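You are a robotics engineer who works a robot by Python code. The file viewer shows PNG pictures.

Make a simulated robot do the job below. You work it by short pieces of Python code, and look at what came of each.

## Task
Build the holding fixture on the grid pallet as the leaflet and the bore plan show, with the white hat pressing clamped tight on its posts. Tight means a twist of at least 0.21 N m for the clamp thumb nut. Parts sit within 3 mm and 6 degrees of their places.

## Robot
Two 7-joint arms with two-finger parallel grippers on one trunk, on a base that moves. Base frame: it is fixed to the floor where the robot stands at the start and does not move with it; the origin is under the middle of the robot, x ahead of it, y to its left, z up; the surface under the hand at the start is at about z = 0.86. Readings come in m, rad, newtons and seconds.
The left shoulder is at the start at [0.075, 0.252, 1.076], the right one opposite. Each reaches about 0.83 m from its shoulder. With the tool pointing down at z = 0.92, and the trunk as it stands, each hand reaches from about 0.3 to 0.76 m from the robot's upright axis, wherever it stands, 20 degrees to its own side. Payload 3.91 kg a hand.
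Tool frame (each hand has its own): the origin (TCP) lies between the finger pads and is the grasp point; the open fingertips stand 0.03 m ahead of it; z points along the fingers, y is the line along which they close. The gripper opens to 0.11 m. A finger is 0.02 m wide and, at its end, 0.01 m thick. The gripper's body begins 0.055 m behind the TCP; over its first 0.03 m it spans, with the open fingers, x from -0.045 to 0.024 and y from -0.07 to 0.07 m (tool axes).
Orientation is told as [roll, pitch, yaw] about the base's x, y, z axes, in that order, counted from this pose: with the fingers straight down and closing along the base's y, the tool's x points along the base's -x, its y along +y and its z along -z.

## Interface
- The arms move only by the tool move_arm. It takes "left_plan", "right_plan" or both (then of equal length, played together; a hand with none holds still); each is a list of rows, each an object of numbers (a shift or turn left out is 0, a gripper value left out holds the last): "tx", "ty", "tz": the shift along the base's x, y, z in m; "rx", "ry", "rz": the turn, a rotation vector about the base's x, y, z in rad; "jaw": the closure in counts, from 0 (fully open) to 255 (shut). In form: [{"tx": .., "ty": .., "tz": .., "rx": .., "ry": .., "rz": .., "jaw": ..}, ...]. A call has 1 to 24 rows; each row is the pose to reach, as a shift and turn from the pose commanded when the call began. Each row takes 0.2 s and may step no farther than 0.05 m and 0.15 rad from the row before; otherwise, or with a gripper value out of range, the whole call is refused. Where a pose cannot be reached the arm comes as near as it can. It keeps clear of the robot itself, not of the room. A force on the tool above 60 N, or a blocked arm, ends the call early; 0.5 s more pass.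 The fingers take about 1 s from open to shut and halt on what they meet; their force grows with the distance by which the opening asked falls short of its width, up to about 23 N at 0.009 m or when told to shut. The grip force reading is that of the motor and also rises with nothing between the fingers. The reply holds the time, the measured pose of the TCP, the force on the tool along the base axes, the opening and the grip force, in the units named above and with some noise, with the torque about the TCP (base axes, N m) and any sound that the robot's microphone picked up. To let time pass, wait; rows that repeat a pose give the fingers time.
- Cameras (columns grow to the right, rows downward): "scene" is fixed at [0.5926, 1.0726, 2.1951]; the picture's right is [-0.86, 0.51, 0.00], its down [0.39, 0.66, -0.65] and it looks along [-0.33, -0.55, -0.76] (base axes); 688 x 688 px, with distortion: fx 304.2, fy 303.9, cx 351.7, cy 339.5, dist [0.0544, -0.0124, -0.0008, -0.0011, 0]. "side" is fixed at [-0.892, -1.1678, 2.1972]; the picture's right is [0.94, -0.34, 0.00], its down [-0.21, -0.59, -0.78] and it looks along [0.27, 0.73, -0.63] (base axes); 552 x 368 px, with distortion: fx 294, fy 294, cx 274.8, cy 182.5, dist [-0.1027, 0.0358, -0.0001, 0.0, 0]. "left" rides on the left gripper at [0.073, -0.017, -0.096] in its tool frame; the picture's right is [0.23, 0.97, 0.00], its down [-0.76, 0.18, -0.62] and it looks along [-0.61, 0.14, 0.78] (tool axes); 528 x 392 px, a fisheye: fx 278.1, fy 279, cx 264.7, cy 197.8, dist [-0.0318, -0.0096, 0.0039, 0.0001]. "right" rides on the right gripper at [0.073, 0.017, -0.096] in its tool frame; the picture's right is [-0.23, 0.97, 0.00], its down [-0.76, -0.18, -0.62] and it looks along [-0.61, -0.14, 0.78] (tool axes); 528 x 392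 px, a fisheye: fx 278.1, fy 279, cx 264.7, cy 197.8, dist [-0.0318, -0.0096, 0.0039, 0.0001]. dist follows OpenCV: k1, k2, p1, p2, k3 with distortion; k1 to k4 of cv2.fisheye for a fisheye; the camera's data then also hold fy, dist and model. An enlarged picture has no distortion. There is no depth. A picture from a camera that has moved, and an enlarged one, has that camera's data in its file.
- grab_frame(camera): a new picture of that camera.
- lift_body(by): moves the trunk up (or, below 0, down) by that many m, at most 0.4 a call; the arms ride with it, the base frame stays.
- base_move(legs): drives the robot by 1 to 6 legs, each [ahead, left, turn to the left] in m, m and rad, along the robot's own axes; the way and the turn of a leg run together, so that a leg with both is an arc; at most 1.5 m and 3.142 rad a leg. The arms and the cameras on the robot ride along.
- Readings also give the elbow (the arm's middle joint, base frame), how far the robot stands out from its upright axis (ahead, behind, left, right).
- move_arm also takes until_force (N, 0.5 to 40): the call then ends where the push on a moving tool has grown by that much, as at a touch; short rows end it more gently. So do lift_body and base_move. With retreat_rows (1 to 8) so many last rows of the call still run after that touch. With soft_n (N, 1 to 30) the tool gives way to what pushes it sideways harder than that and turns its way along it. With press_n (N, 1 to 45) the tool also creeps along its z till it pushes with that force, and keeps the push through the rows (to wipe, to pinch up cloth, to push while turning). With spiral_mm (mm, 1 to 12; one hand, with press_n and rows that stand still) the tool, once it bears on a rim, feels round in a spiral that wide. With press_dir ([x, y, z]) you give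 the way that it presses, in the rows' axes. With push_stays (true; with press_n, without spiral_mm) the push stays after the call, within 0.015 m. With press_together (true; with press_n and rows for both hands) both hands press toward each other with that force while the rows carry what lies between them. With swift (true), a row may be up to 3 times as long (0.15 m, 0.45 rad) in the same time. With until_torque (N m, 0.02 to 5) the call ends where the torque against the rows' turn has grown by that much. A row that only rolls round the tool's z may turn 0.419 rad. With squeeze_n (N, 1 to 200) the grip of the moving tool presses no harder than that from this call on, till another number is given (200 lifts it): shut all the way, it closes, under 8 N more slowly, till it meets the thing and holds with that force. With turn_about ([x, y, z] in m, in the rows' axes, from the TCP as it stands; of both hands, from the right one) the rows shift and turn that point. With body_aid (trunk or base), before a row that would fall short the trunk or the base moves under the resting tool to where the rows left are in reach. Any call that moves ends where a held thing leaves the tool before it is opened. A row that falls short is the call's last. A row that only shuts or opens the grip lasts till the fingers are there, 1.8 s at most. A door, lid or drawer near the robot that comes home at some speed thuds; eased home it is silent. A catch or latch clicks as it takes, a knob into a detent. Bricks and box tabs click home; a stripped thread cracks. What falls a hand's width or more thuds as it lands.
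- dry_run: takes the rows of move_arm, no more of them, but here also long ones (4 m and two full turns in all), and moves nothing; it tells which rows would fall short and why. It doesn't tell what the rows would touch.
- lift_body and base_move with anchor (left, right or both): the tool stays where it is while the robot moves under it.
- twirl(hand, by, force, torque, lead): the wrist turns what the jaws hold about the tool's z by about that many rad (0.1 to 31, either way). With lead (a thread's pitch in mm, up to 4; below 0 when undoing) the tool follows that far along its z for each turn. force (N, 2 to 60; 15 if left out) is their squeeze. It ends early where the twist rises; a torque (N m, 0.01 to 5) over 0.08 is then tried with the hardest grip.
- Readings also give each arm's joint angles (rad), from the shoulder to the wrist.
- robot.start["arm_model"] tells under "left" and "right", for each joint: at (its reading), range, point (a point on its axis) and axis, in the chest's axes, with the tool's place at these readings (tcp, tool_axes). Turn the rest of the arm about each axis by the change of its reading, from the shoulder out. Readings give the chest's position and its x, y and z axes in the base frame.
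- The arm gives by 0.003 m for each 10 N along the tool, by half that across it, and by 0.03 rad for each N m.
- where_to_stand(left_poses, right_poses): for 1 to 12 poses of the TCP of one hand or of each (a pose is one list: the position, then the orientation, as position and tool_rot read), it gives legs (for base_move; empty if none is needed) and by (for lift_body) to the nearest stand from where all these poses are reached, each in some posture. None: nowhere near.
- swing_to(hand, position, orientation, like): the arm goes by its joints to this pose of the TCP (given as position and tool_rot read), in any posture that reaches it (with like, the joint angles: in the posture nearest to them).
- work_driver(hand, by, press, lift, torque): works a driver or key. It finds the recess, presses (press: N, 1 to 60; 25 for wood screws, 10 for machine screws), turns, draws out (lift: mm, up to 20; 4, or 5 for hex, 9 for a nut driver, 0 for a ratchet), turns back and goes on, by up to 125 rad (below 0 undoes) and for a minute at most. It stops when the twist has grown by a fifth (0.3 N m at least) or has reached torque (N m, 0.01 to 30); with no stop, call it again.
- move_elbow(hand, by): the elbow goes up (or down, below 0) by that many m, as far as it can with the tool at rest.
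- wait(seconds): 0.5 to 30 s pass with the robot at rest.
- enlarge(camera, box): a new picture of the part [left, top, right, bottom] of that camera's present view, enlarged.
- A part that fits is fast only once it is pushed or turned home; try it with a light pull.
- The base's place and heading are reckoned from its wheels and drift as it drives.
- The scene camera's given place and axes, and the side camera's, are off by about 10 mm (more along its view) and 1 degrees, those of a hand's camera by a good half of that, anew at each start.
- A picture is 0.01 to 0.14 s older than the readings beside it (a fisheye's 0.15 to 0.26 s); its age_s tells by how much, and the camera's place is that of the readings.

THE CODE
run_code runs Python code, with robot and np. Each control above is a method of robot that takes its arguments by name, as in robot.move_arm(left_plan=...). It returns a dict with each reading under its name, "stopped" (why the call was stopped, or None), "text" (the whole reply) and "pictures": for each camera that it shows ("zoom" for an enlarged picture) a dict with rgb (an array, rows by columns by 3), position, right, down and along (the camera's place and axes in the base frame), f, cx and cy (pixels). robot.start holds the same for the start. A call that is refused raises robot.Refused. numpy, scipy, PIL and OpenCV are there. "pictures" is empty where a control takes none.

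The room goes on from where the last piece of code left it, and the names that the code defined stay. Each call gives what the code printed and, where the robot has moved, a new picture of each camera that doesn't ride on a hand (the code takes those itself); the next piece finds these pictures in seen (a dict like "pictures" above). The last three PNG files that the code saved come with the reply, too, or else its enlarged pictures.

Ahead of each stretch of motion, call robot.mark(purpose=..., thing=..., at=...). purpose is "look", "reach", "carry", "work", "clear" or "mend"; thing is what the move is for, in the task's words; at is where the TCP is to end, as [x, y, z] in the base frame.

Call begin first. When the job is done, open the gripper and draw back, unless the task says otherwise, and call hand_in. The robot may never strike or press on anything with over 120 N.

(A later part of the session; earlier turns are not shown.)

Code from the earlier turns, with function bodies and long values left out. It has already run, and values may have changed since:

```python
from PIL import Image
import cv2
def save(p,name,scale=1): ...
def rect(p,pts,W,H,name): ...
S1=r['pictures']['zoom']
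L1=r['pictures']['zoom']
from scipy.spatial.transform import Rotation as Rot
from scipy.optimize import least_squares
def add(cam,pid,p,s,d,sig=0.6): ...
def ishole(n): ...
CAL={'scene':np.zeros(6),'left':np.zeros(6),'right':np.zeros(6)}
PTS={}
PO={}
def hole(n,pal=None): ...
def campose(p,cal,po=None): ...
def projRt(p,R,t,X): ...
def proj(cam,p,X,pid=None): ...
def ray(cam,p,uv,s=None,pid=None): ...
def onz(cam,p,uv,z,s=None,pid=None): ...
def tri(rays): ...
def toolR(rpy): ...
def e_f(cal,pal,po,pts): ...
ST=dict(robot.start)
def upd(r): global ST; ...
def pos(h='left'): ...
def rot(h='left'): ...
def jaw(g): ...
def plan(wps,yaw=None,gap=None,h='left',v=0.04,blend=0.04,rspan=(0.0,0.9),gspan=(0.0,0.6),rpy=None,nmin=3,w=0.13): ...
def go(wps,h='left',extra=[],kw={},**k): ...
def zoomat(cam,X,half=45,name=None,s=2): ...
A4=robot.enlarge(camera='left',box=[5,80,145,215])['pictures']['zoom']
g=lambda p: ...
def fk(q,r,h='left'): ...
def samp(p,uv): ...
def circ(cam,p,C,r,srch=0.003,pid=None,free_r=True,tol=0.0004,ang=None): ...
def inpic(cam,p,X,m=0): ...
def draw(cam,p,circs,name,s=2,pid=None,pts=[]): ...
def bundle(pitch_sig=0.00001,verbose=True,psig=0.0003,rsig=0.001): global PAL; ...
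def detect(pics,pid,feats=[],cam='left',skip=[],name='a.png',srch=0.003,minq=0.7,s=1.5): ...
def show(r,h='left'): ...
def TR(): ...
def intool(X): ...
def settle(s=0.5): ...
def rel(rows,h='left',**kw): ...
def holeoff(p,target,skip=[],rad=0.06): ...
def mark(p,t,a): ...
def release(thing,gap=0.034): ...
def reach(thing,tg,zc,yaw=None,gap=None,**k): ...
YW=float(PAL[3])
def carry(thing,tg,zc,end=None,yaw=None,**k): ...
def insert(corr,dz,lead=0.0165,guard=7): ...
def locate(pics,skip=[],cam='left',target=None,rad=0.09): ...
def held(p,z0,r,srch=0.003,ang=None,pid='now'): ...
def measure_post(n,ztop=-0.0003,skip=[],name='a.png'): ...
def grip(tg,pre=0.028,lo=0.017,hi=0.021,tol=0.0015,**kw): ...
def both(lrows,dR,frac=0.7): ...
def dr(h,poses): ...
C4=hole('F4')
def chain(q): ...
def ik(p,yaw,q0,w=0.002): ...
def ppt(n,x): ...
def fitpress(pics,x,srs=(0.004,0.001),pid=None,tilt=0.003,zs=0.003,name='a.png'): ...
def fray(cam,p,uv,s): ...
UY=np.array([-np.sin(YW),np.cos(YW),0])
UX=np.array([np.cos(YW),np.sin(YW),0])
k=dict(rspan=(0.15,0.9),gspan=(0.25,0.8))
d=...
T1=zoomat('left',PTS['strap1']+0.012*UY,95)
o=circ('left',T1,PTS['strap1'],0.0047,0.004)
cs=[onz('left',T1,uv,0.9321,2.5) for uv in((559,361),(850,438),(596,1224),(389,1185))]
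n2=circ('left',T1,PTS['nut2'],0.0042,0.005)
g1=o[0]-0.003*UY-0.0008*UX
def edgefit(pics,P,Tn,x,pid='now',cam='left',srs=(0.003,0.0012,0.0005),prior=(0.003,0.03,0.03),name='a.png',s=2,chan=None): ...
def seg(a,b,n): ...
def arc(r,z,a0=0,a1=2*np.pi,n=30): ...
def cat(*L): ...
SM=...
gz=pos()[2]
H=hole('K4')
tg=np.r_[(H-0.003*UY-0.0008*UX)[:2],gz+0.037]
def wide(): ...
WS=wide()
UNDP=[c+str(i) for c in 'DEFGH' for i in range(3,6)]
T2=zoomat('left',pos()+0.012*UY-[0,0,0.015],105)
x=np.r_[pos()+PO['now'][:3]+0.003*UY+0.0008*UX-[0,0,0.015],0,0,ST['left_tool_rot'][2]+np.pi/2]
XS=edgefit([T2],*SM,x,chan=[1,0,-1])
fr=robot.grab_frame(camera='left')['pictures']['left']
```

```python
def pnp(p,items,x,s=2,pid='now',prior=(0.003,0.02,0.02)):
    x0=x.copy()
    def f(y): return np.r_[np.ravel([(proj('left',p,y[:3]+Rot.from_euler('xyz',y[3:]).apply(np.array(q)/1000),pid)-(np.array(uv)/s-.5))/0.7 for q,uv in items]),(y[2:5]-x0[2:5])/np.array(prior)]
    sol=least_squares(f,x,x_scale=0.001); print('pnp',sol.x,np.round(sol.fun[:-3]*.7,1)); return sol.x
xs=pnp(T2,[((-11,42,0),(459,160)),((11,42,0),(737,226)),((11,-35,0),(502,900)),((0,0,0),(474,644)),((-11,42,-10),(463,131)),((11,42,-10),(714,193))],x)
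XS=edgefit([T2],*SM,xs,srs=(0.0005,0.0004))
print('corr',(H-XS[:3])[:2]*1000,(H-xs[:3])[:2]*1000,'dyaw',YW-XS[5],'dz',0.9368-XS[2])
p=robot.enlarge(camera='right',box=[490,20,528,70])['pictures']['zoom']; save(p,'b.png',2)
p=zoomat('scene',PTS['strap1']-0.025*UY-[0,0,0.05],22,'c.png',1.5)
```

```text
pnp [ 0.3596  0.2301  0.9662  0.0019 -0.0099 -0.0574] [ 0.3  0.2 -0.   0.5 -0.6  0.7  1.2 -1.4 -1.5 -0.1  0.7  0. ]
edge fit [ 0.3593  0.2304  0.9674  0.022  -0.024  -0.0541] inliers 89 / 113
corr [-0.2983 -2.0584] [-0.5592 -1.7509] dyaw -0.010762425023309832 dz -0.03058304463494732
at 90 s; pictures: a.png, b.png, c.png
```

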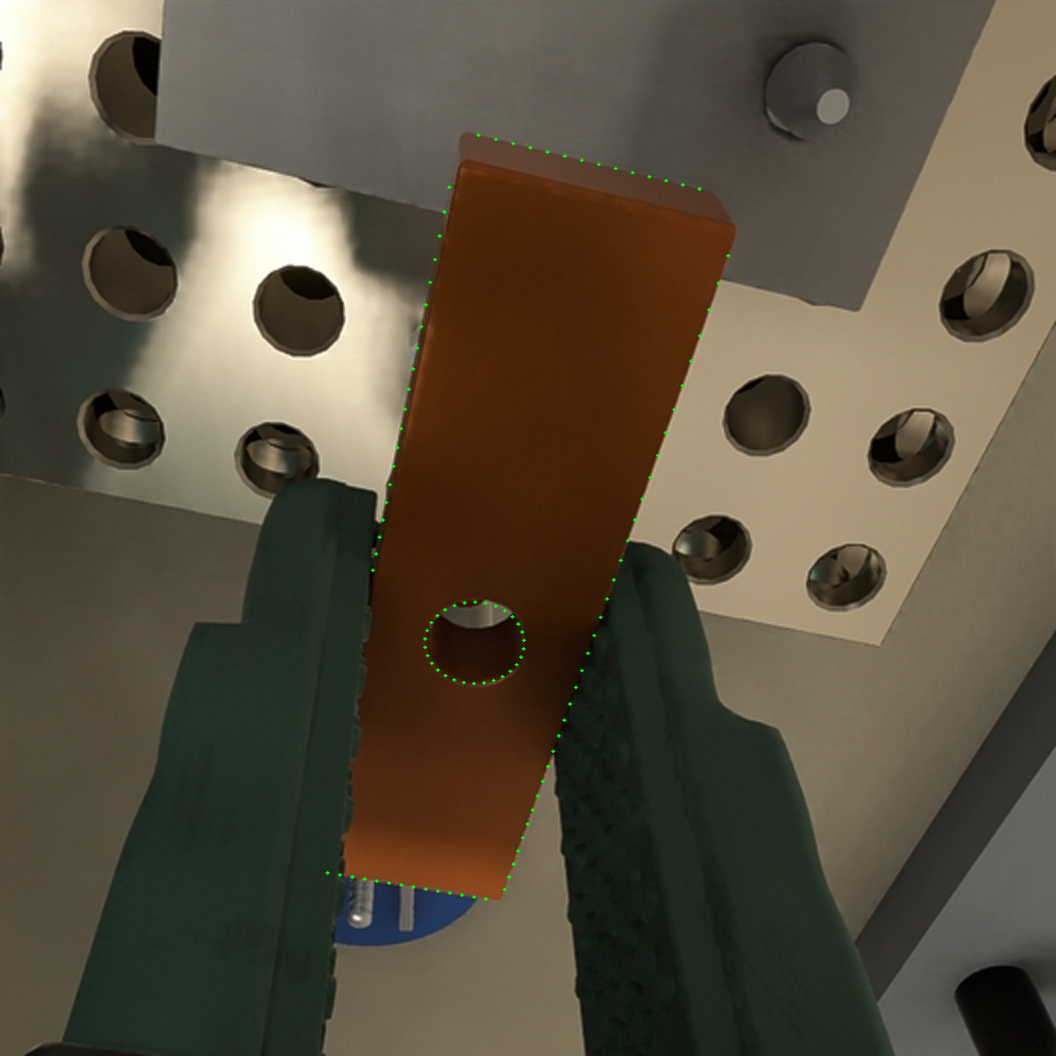

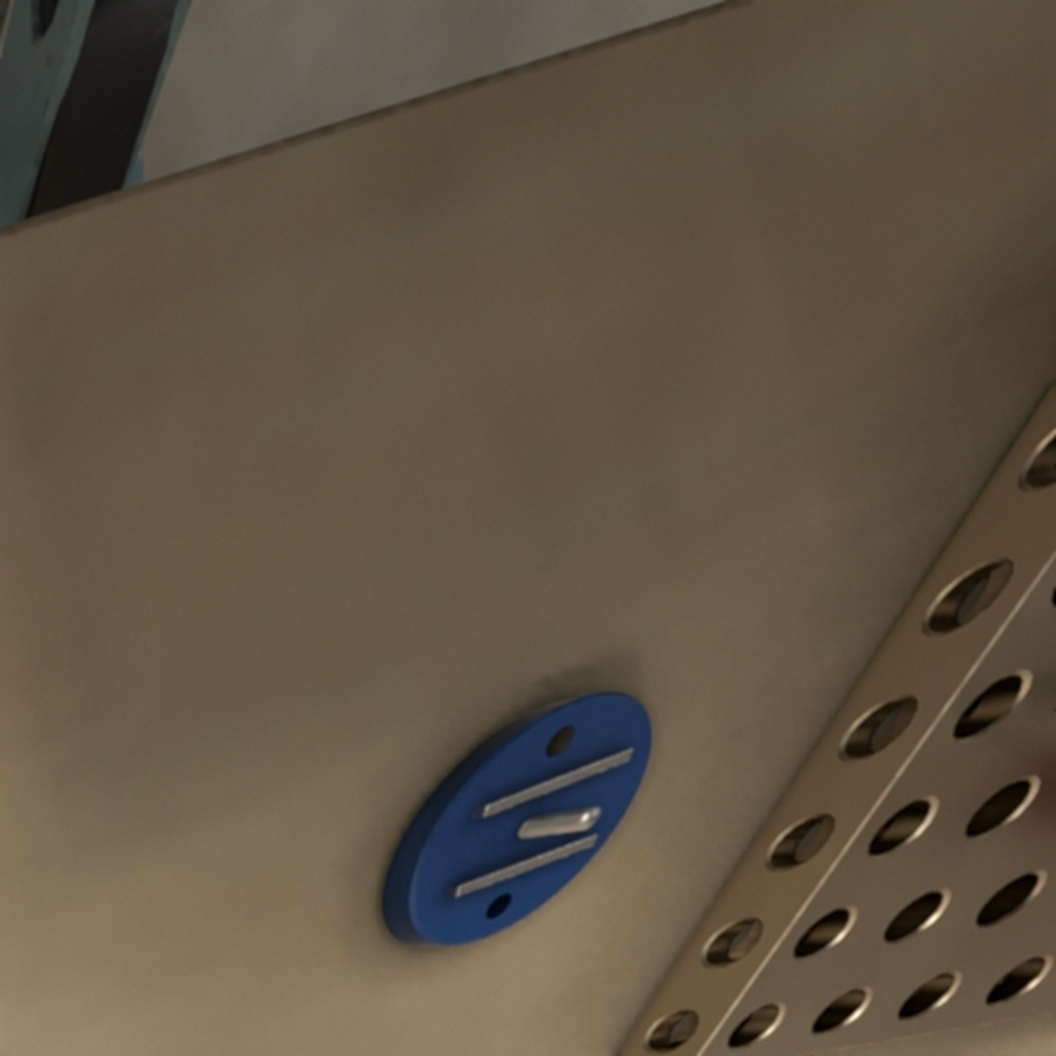

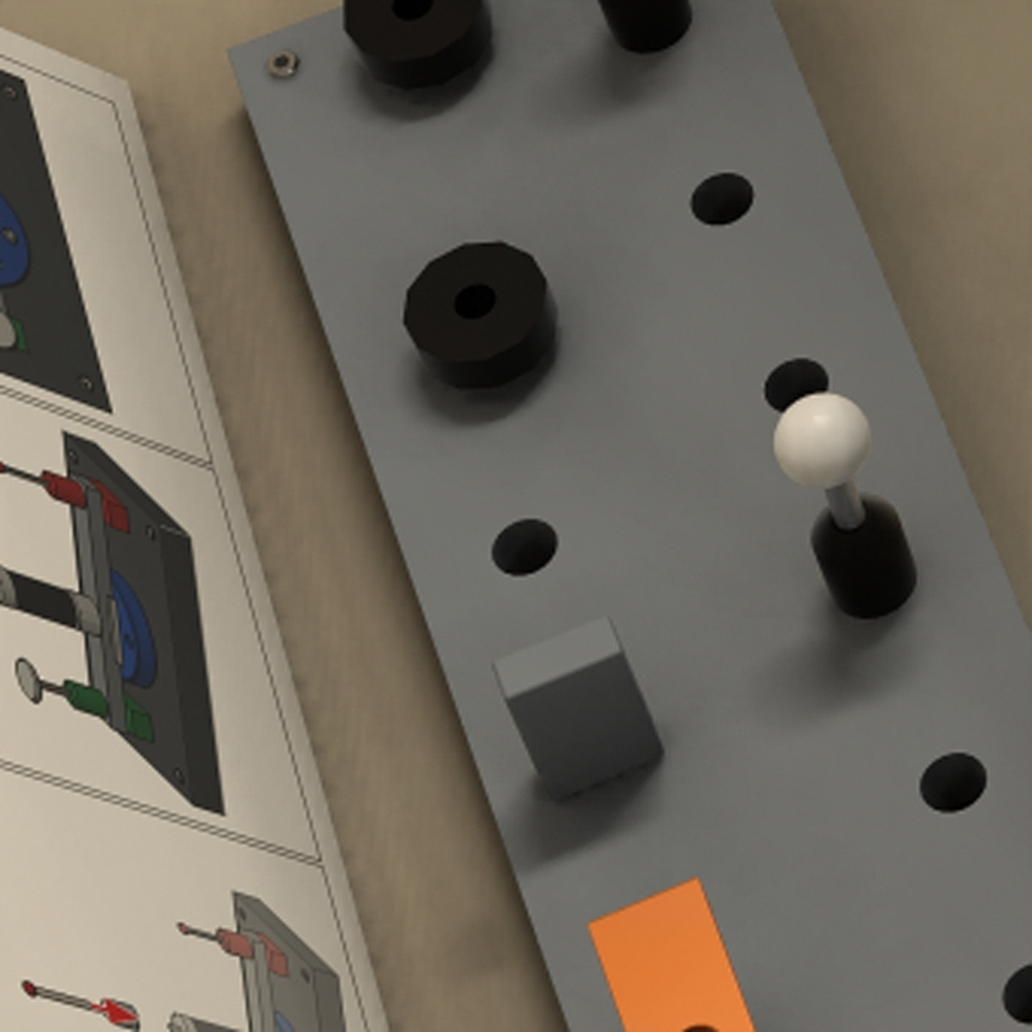

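```python
def lower(corr,dz,dyaw=0,guard=6,first=-0.001,drot=(0,0)):
    end=pos()+np.r_[corr,dz]; b=dict(tx=corr[0],ty=corr[1],rz=dyaw,rx=drot[0],ry=drot[1])
    r=rel([dict(b,tz=first*0.5),dict(b,tz=first),dict(b,tz=first-0.004),dict(b,tz=dz+0.002),dict(b,tz=dz-0.002)],until_force=guard)
    e=(pos()-end)*1000; print('left over',e); return abs(e[2])<1.8
ok=lower([-0.0005,-0.0018],-0.0298,-0.007); print(ok)
T3=zoomat('left',pos()+0.012*UY-[0,0,0.015],105,'a.png')
```

```text
t 92.1 stop stopped in row 5 (left hand): the force on the tool changed by as much as was asked; the commanded pose now lies on the row's line, as far along as the tool got | p [0.3571 0.2245 0.9513] r [ 0.001  0.004 -1.64 ] F [0.6 0.  0.1] T [-0.02 -0.05  0.04] gap 0.0217 22.8
    stopped in row 5 (left hand): the force on the tool changed by as much as was asked; the commanded pose now lies on the row's line, as far along as the tool got
left over [-2.3  0.5 -1. ]
True
at 92 s; pictures: scene, side, a.png
```

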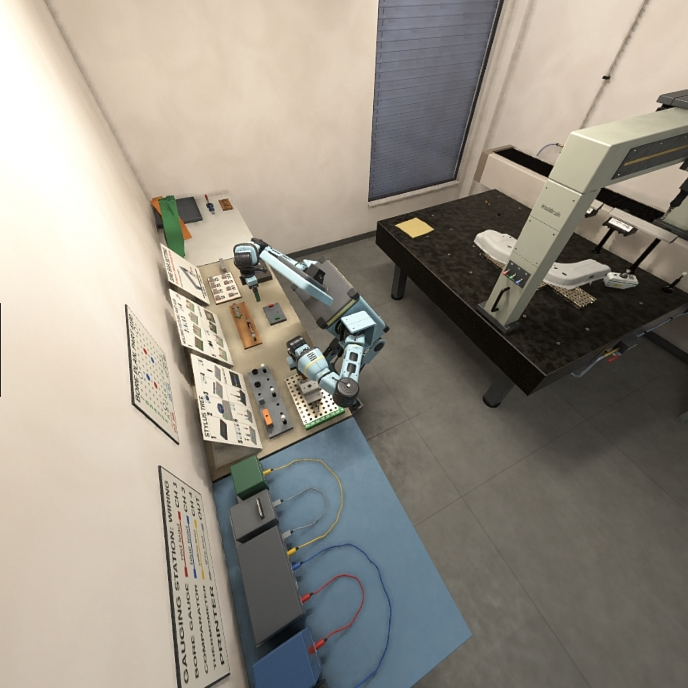

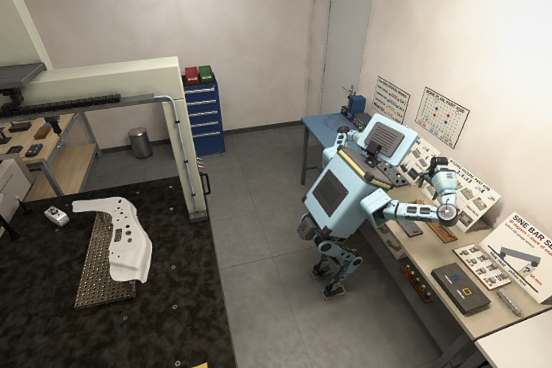

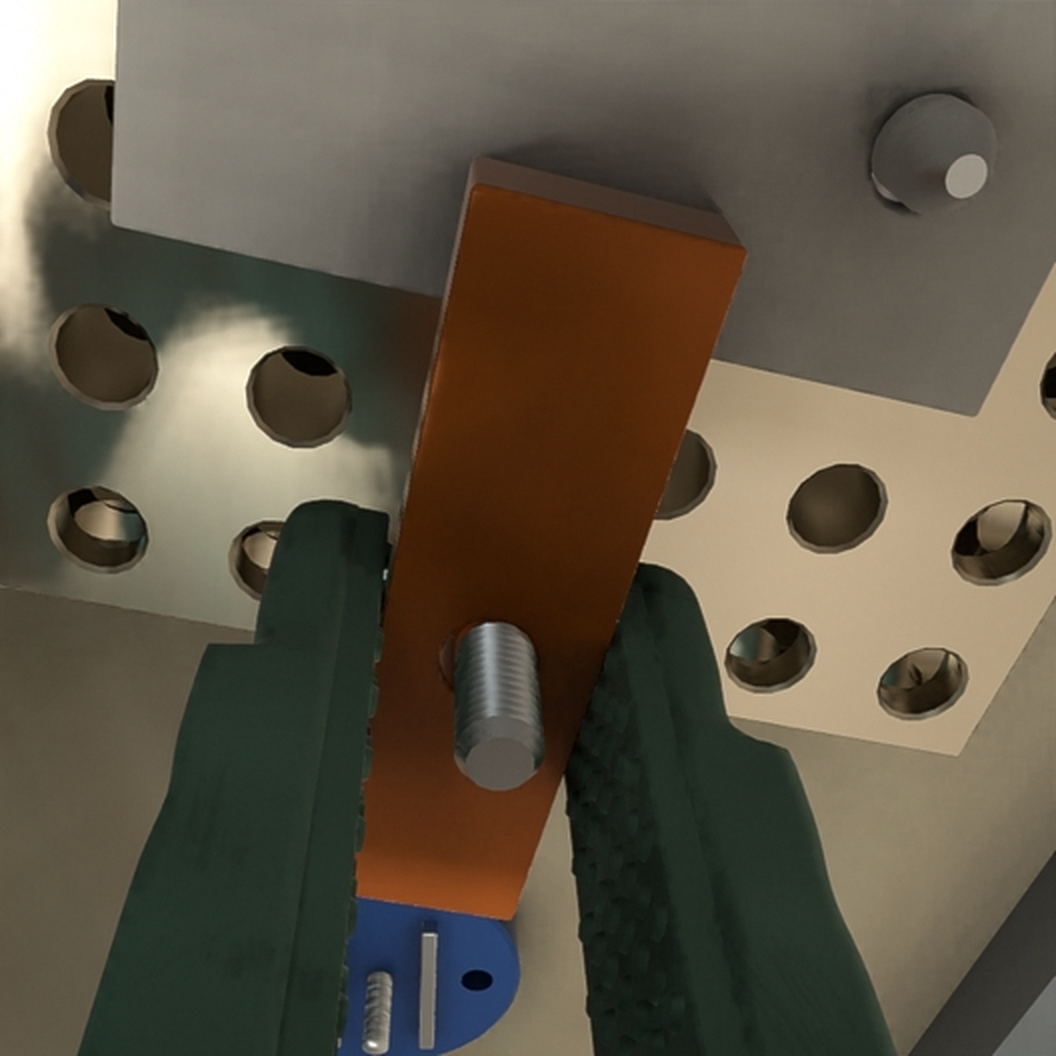

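```python
release('clamp strap',0.04)
g2=PTS['strap2']-0.004*UY-0.003*UX; tg=np.r_[g2[:2],0.975]
r=reach('clamp strap',tg,1.012,yaw=YW-np.pi/2); settle()
T1=zoomat('left',PTS['strap2']+0.012*UY,95)
PO['now']=np.zeros(6)
o=circ('left',T1,PTS['strap2'],0.0048,0.005); print(o,(o[0]-PTS['strap2'])*1000)
draw('left',T1,[o[:2]],'a.png',2,pts=[o[0]+a*UX+b*UY for a in(-.011,.011) for b in(-.035,.042)])
H=hole('B4')
print(robot.dry_run(left_plan=dr('left',[(np.r_[g2[:2],0.945],YW-np.pi/2),(np.r_[g2[:2],1.05],YW-np.pi/2),(np.r_[(g2[:2]+H[:2])/2,1.05],YW),(np.r_[H[:2],1.05],YW+np.pi/2),(np.r_[H[:2],0.95],YW+np.pi/2)]))['text'])
```

```text
t 92.6 stop None | p [0.3577 0.2224 0.9514] r [ 0.001  0.006 -1.64 ] F [-0.2 -1.   0. ] T [-0.03 -0.02  0.  ] gap 0.0398 0.2
    left_mean force: [-0.07, -0.21, 0.27]
t 95.2 stop None | p [0.5879 0.3565 0.9763] r [-0.002  0.001 -1.642] F [-0.6 -0.9  0.4] T [ 0.   -0.01 -0.02] gap 0.0398 0.2
err [0.9529 1.6474 1.3   ]
t 95.7 stop None | p [0.5878 0.3561 0.9763] r [-0.002  0.001 -1.642] F [-0.1  0.4  0. ] T [-0.02  0.01  0.  ] gap 0.0398 0.1
    left_mean force: [0.08, 0.0, 0.31]
(array([0.5881, 0.3588, 0.9319]), np.float64(0.004951289439051849), np.float64(0.7083333333333334)) [-2.0946  0.1294  0.    ]
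every row is in reach
at 96 s; pictures: scene, side, a.png
```

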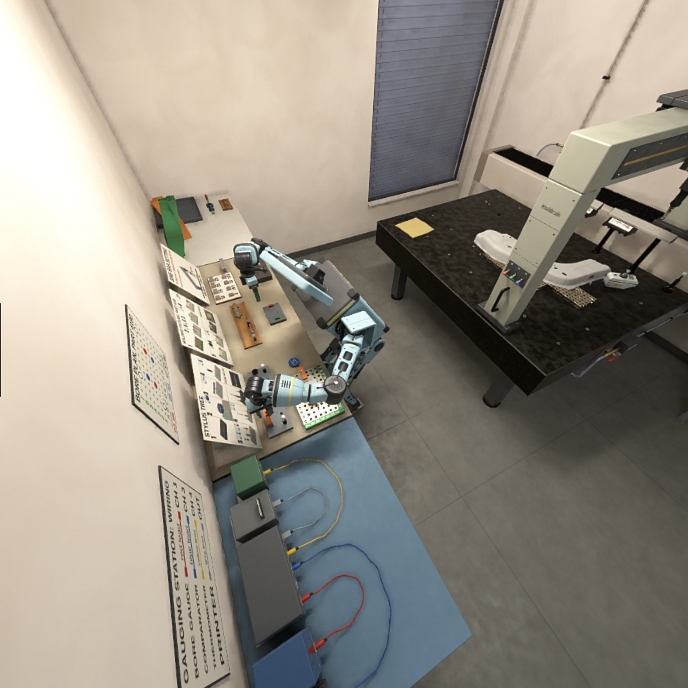

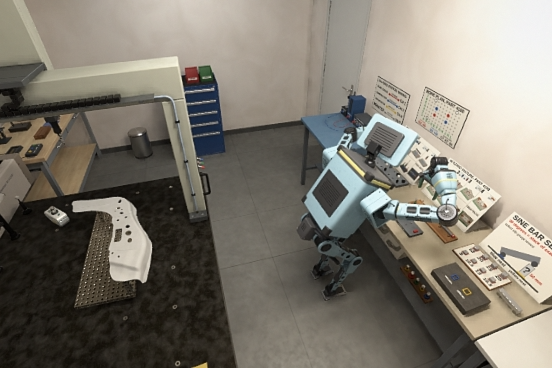

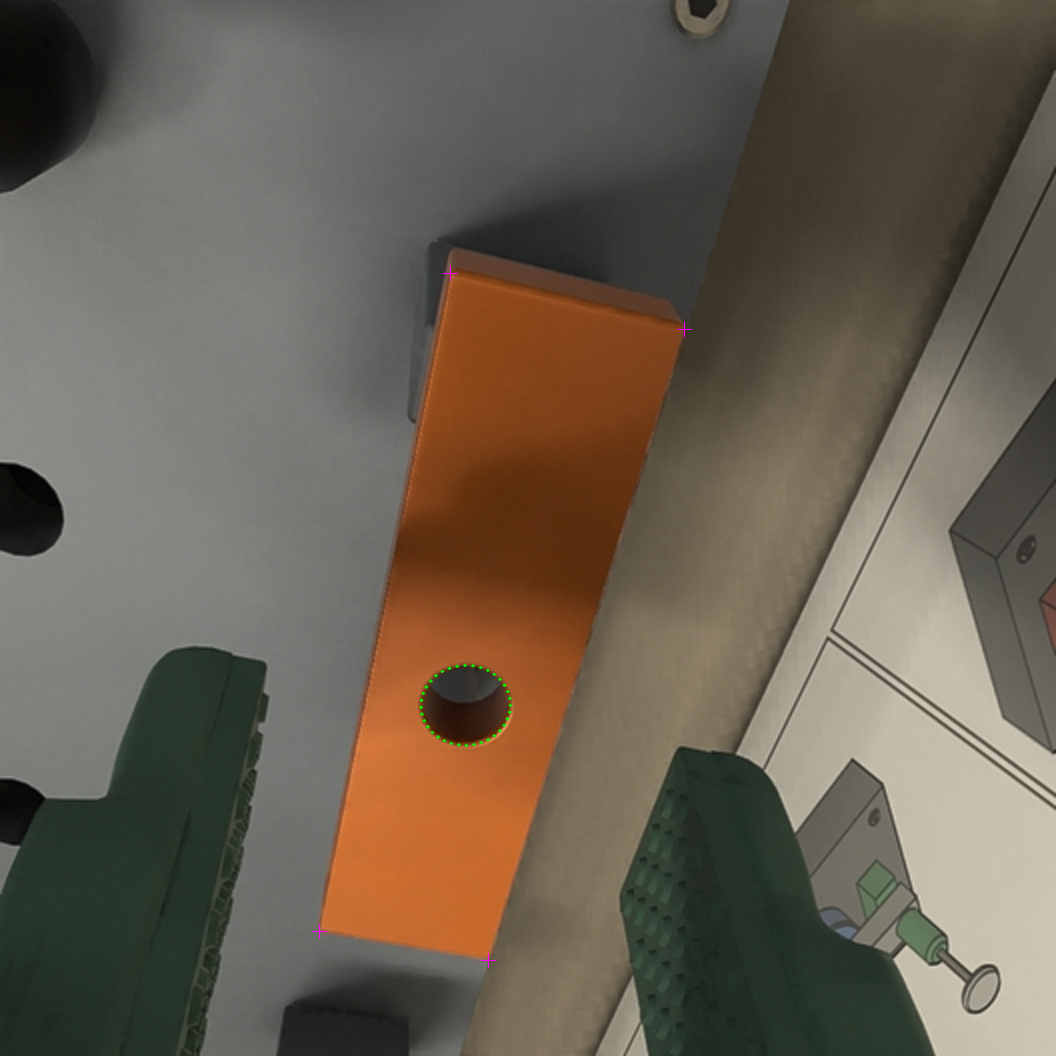

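```python
g2=o[0]-0.003*UY-0.0008*UX; tg=np.r_[g2[:2],0.9455]
mark('reach','clamp strap',tg)
r=go([tg],yaw=YW-np.pi/2,v=0.02); print((pos()-tg)*1000)
grip(tg,pre=0.03,lo=0.019,hi=0.024)
gz=pos()[2]; H=hole('B4'); tg=np.r_[(H+0.003*UY+0.0008*UX)[:2],gz+0.038]
p_=pos(); D=tg-p_; dy=YW+np.pi/2-ST['left_tool_rot'][2]
ss=lambda u:(lambda v:v*v*(3-2*v))(float(np.clip(u,0,1)))
rows=[]
for i in range(1,25):
    a=ss((i-3.5)/17.5); up=(1.04-p_[2])*ss(i/6.0); dn=(tg[2]-1.04)*ss((i-17.5)/6.5)
    rows.append(dict(tx=D[0]*a,ty=D[1]*a,tz=up+dn,rz=dy*np.clip((i-2.4)/21.6,0,1)))
print(dy,dy/21.6,[round(q['tz'],3) for q in rows[:4]])
mark('carry','clamp strap',np.r_[tg[:2],gz+0.005])
r=rel(rows); settle(); print((pos()-tg)*1000,ST['left_joint angles'])
WS=wide(); locate(WS,UNDP)
T2=zoomat('left',pos()-0.012*UY-[0,0,0.015],105,'a.png')
x=np.r_[pos()+PO['now'][:3]-0.003*UY-0.0008*UX-[0,0,gz-0.9315],0,0,ST['left_tool_rot'][2]+np.pi/2]
```

```text
t 96.5 stop None | p [0.5862 0.3556 0.9459] r [-0.002 -0.001 -1.633] F [ 0.   0.1 -0.1] T [-0.01  0.    0.01] gap 0.0398 0.1
[-0.9127 -0.2373  0.4   ]
t 97.3 stop None | p [0.5862 0.355  0.946 ] r [ 0.    -0.001 -1.633] F [ 1.2 -0.3 -0.1] T [-0.01 -0.06  0.02] gap 0.0221 22.9
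    left_mean force: [0.62, -0.33, 0.04]
3.1389383632906296 0.14532122052271432 [np.float64(0.007), np.float64(0.024), np.float64(0.047), np.float64(0.07)]
t 102.5 stop None | p [0.3719 0.4328 0.986 ] r [ 0.002 -0.003  1.509] F [ 0.4  0.1 -1.3] T [ 0.01 -0.02  0.03] gap 0.0221 22.8
t 103.0 stop None | p [0.372  0.4326 0.9861] r [ 0.002 -0.002  1.506] F [ 0.8  0.8 -2.3] T [-0.03  0.03 -0.03] gap 0.0221 22.6
    left_mean force: [0.13, 0.02, -1.02]
[-0.9954  1.6734  2.1   ] [2.367, 1.525, -1.47, 2.135, 1.768, -1.857, 2.143]
located with 9 holes [ 0.46 -2.4  -0.68 -0.63 -1.09  1.98] rms px 0.08
at 103 s; pictures: scene, side, a.png
```

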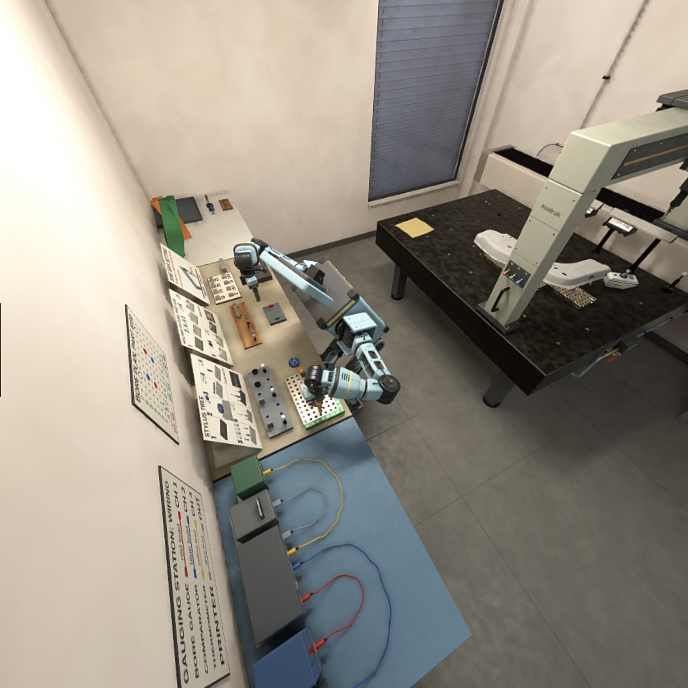

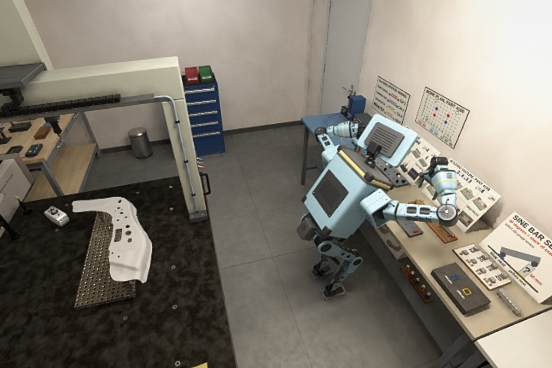

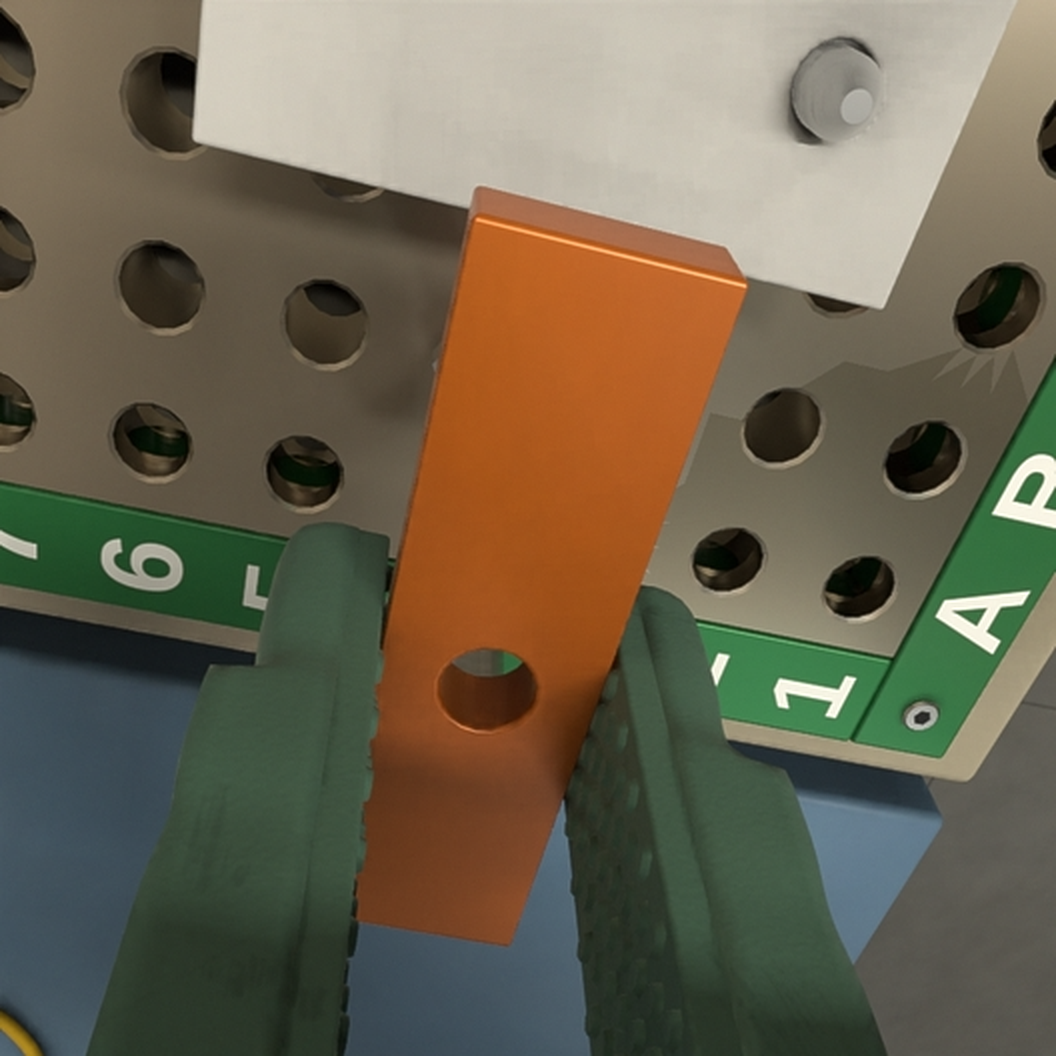

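```python
xs=pnp(T2,[((-11,42,0),(470,214)),((11,42,0),(749,285)),((11,-35,0),(511,946)),((0,0,0),(487,690)),((-11,42,-10),(476,184)),((11,42,-10),(727,249))],x)
corr=(H-xs[:3])[:2]; dyw=YW+np.pi-xs[5]; dz=0.9365-xs[2]; print(corr*1000,dyw,dz)
assert np.abs(corr).max()<0.004 and abs(dyw)<0.03 and np.abs(xs[3:5]).max()<0.025
ok=lower(corr,dz,dyw,first=dz+0.029); print(ok)
T3=zoomat('left',pos()-0.012*UY-[0,0,0.015],105,'a.png')
```

```text
pnp [ 0.3726  0.4299  0.9713  0.006  -0.0275  3.0792] [ 0.8  0.6 -0.5 -0.7 -0.4  0.  -0.1  0.  -0.8  0.3  0.8 -0.3]
[-0.5715 -1.8883] -0.002484648468594308 -0.03477188551348853
Traceback (most recent call last):
  File "code58", line 4, in <module>
    assert np.abs(corr).max()<0.004 and abs(dyw)<0.03 and np.abs(xs[3:5]).max()<0.025
           ^^^^^^^^^^^^^^^^^^^^^^^^^^^^^^^^^^^^^^^^^^^^^^^^^^^^^^^^^^^^^^^^^^^^^^^^^^
AssertionError
at 103 s; pictures: none, as the robot has not moved
```

```python
ok=lower(corr,dz,dyw,first=dz+0.029,drot=(0,-0.01)); print(ok)
T3=zoomat('left',pos()-0.012*UY-[0,0,0.015],105,'a.png')
p=zoomat('scene',hole('B4')+[0,0,0.02],18,'b.png',1.5)
N0=zoomat('scene',(PTS['nut1']+PTS['nut2'])/2,14,'c.png',1.5)
```

```text
t 105.3 stop stopped in row 5 (left hand): the force on the tool changed by as much as was asked; the commanded pose now lies on the row's line, as far along as the tool got | p [0.3723 0.4303 0.951 ] r [-0.009 -0.01   1.509] F [-0.9  3.9  0.4] T [0.09 0.04 0.03] gap 0.0217 22.8
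    stopped in row 5 (left hand): the force on the tool changed by as much as was asked; the commanded pose now lies on the row's line, as far along as the tool got
left over [ 0.8715 -0.4117 -0.3281]
True
at 105 s; pictures: scene, side, a.png, b.png, c.png
```

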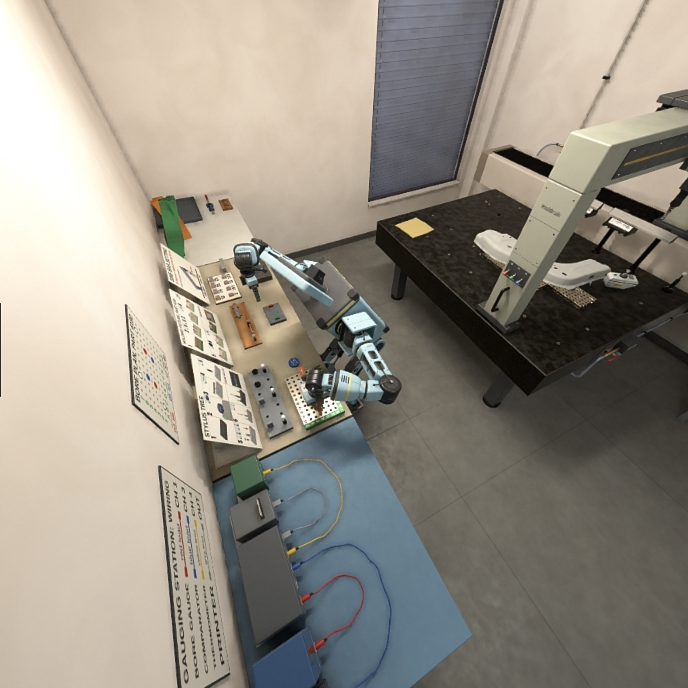

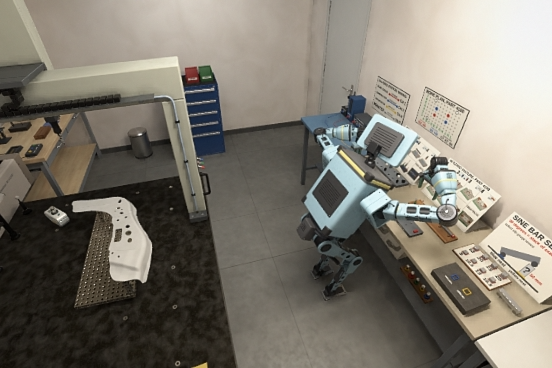

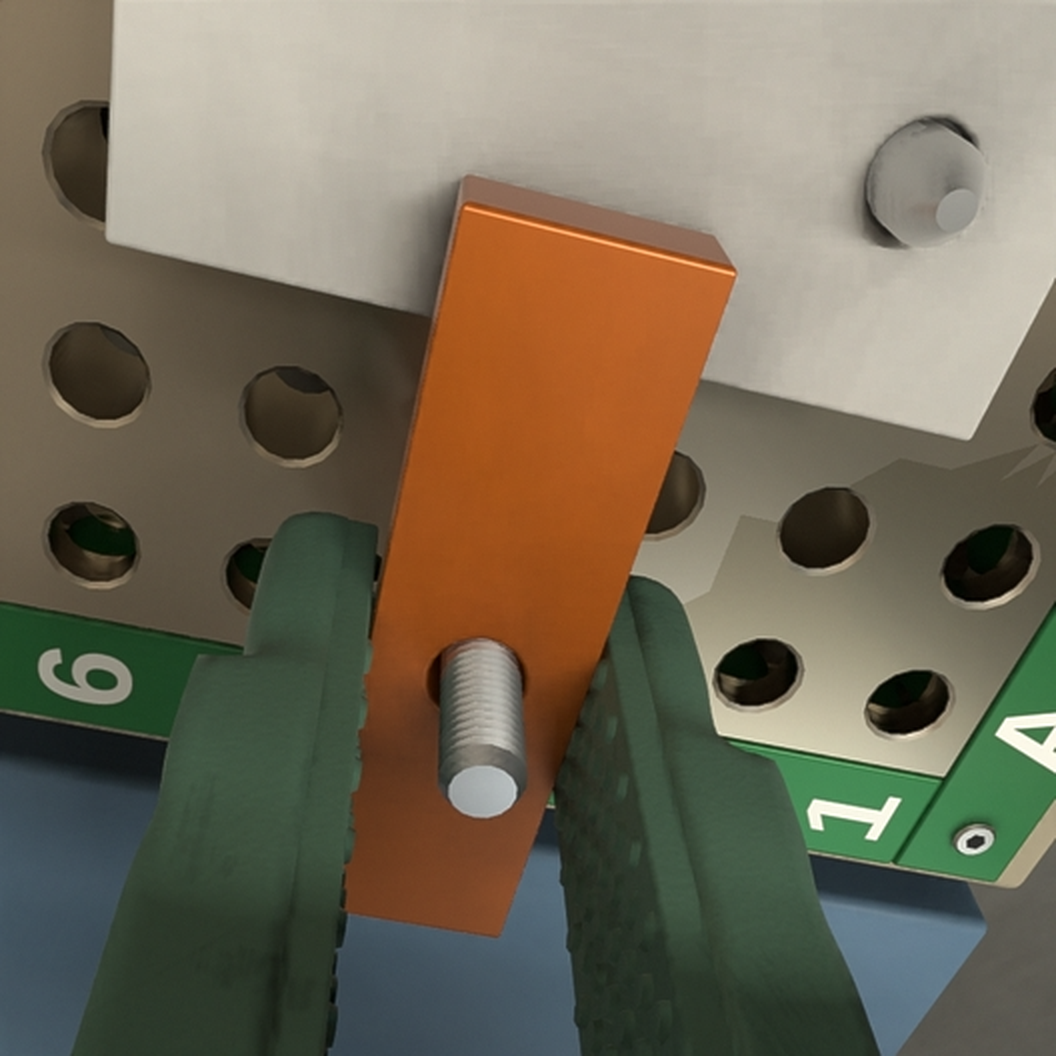

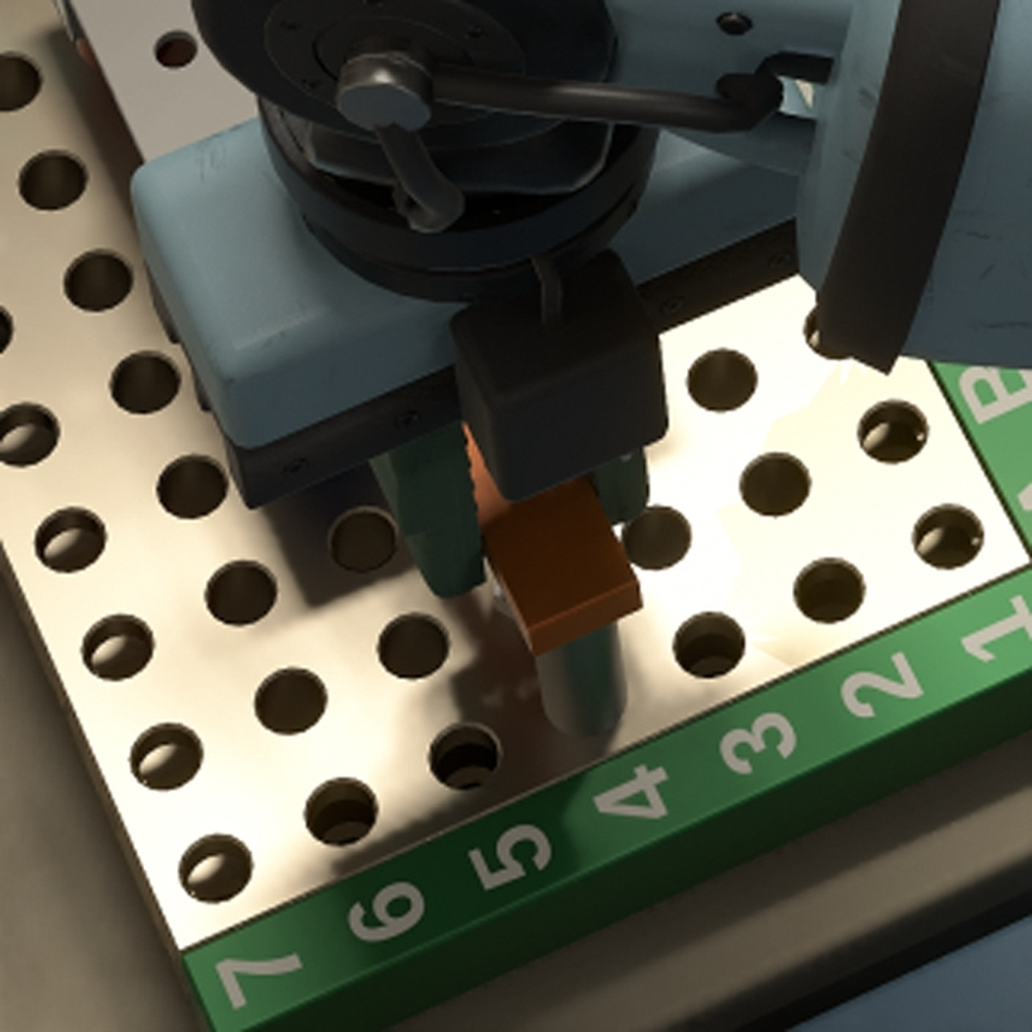

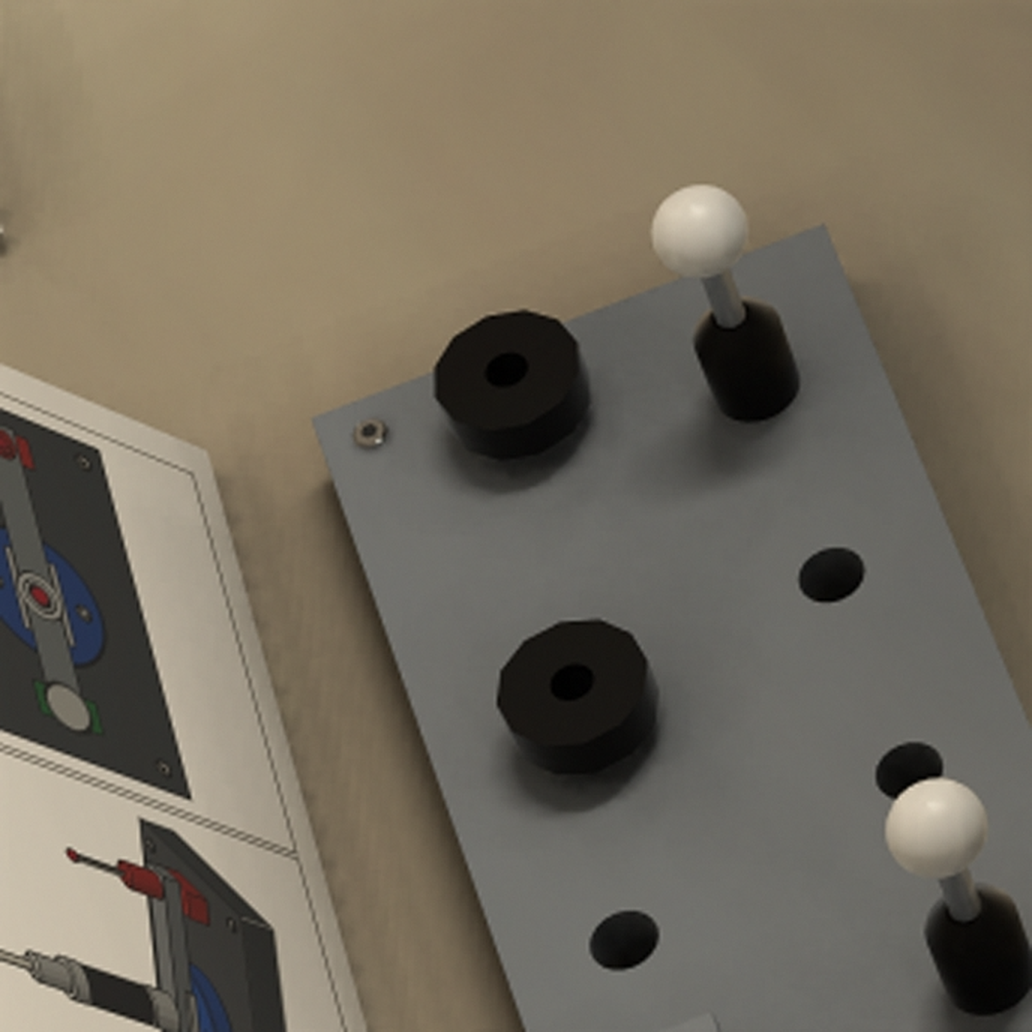

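```python
def bright(p,g=0.5):
    q={k:v for k,v in p.items() if k!='_f'}; q['rgb']=(255*(p['rgb']/255.)**g).astype(np.uint8); return q
def poly(R,z,n=12,m=4):
    V=[[R*np.cos(2*np.pi*k/n),R*np.sin(2*np.pi*k/n),z] for k in range(n+1)]; return cat(*[seg(V[k],V[k+1],m) for k in range(n)])
for n,uv in(('nut1',(507,369)),('nut2',(571,682))): print(n,onz('scene',N0,uv,PTS[n][2],1.5),PTS[n])
c=onz('left',A4,(614,744),PTS['nut2'][2],2.5,'l1')
for uv in((503,677),(504,715),(533,658),(688,824),(718,808),(720,774),(640,822)):
    d=onz('left',A4,uv,PTS['nut2'][2],2.5,'l1')-c; print('nut2',round(np.linalg.norm(d)*1000,1),round(np.degrees(np.arctan2(d[1],d[0]))%30,1))
c=onz('left',L1,(417,738),PTS['nut1'][2],2.5,'l0')
for uv in((346,718),(347,687),(438,799),(471,795),(492,764),(484,752)):
    d=onz('left',L1,uv,PTS['nut1'][2],2.5,'l0')-c; print('nut1',round(np.linalg.norm(d)*1000,1),round(np.degrees(np.arctan2(d[1],d[0]))%30,1))
im=draw('left',bright(A4),[(PTS['nut2'],0.015),(PTS['nut2']-[0,0,0.012],0.015),(PTS['nut2']-[0,0,0.017],0.015)],None,7,pid='l1'); Image.fromarray(im[1650:2450,1300:2400]).save('a.png')
im=draw('scene',bright(N0),[],None,3); Image.fromarray(im[500:1700,700:1500]).save('b.png')
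```

```text
nut1 [0.5542 0.0754 0.8964] [0.5544 0.0749 0.8964]
nut2 [0.5688 0.1542 0.8962] [0.5687 0.1538 0.8962]
nut2 14.8 20.2
nut2 15.0 19.9
nut2 14.5 20.7
nut2 14.9 19.8
nut2 15.1 19.2
nut2 14.9 18.3
nut2 15.1 19.3
nut1 14.6 24.0
nut1 15.3 22.7
nut1 14.8 3.4
nut1 14.9 5.7
nut1 15.6 19.3
nut1 14.2 29.2
at 105 s; pictures: a.png, b.png
```

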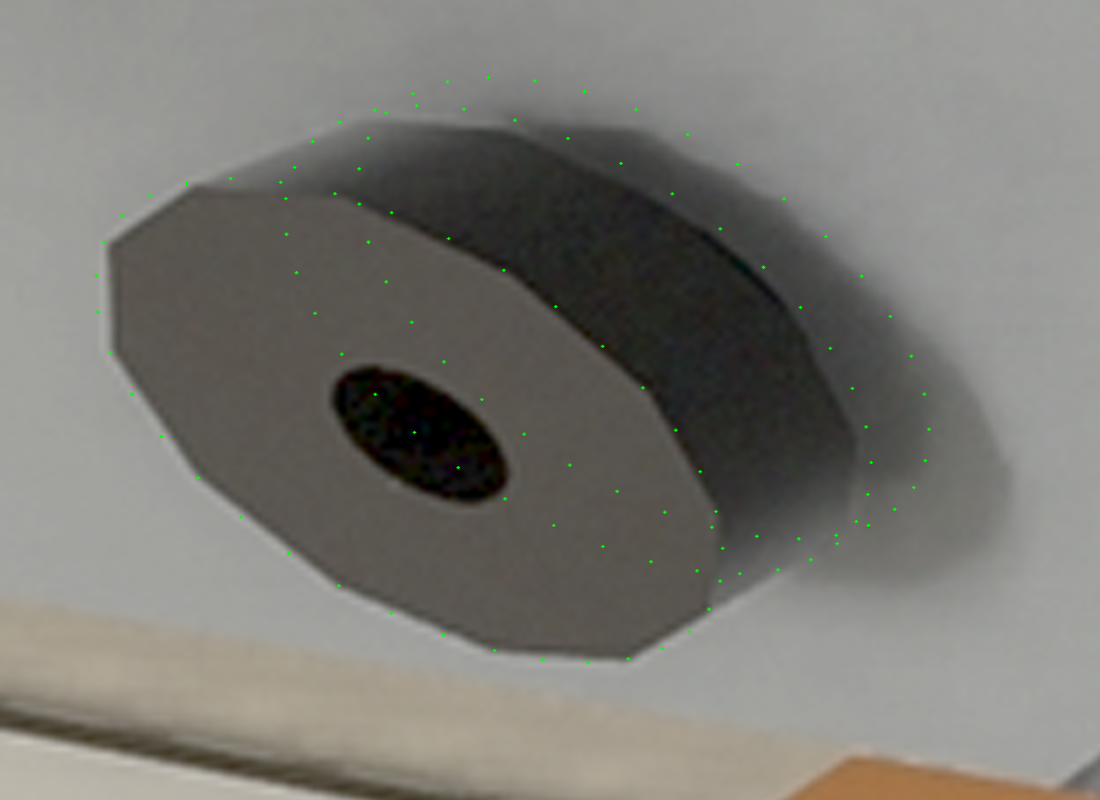

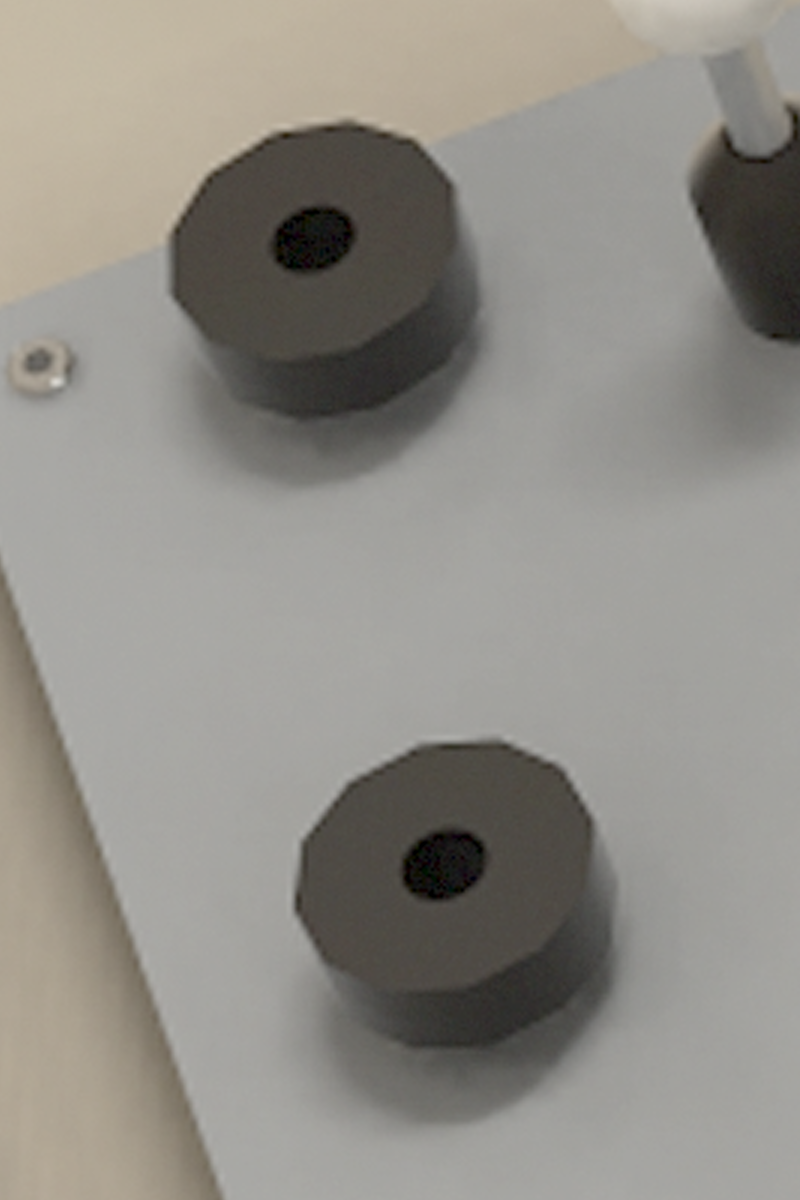

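```python
tg=np.r_[PTS['nut2'][:2],0.94]; yn=np.radians(64.6)
d=robot.dry_run(left_plan=plan([np.r_[pos()[:2],1.015],np.r_[tg[:2],1.015],np.r_[tg[:2],0.913]],yaw=yn))['text']; print(d); assert 'every row' in d
release('clamp strap',0.044)
r=reach('clamp thumb nut',tg,1.015,yaw=yn,blend=[0.022,0.045],rspan=(0.15,0.85)); settle()
PO['now']=np.zeros(6)
N1=bright(zoomat('left',PTS['nut2'],55))
o=circ('left',N1,PTS['nut2'],0.0042,0.005); print(o,(o[0]-PTS['nut2'])*1000)
NM=cat(poly(0.015,0),arc(0.0042,0,n=24))
XN=edgefit([N1],*NM,np.r_[o[0],0,0,np.radians(19.6)],srs=(0.0007,0.0004),prior=(0.003,0.003,0.003)); print(np.degrees(XN[5]),intool(XN[:3]))
```

```text
every row is in reach
t 106.0 stop None | p [0.3715 0.4284 0.952 ] r [-0.009 -0.009  1.506] F [ 0.2 -0.4 -0.1] T [-0.01 -0.04  0.02] gap 0.0436 0.1
    left_mean force: [-0.05, 0.95, 0.0]
t 109.1 stop None | p [0.5682 0.1551 0.9419] r [-0.001  0.002  1.124] F [-0.6  0.9  0.5] T [ 0.   -0.01  0.  ] gap 0.0436 0.1
err [-0.4887  1.2567  1.9   ]
t 109.6 stop None | p [0.5681 0.1549 0.942 ] r [-0.003  0.002  1.124] F [-0.4 -0.2  1.2] T [0.02 0.   0.  ] gap 0.0436 0.0
    left_mean force: [0.06, 0.1, 0.09]
(array([0.5707, 0.1568, 0.8962]), np.float64(0.0043316028896052), np.float64(0.9791666666666666)) [2.0382 2.9606 0.    ]
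edge fit [0.5706 0.1561 0.8976 0.0001 0.0012 0.3368] inliers 68 / 72
19.296713686173728 [-0.0023 -0.0016  0.0444]
at 110 s; pictures: scene, side, a.png
```

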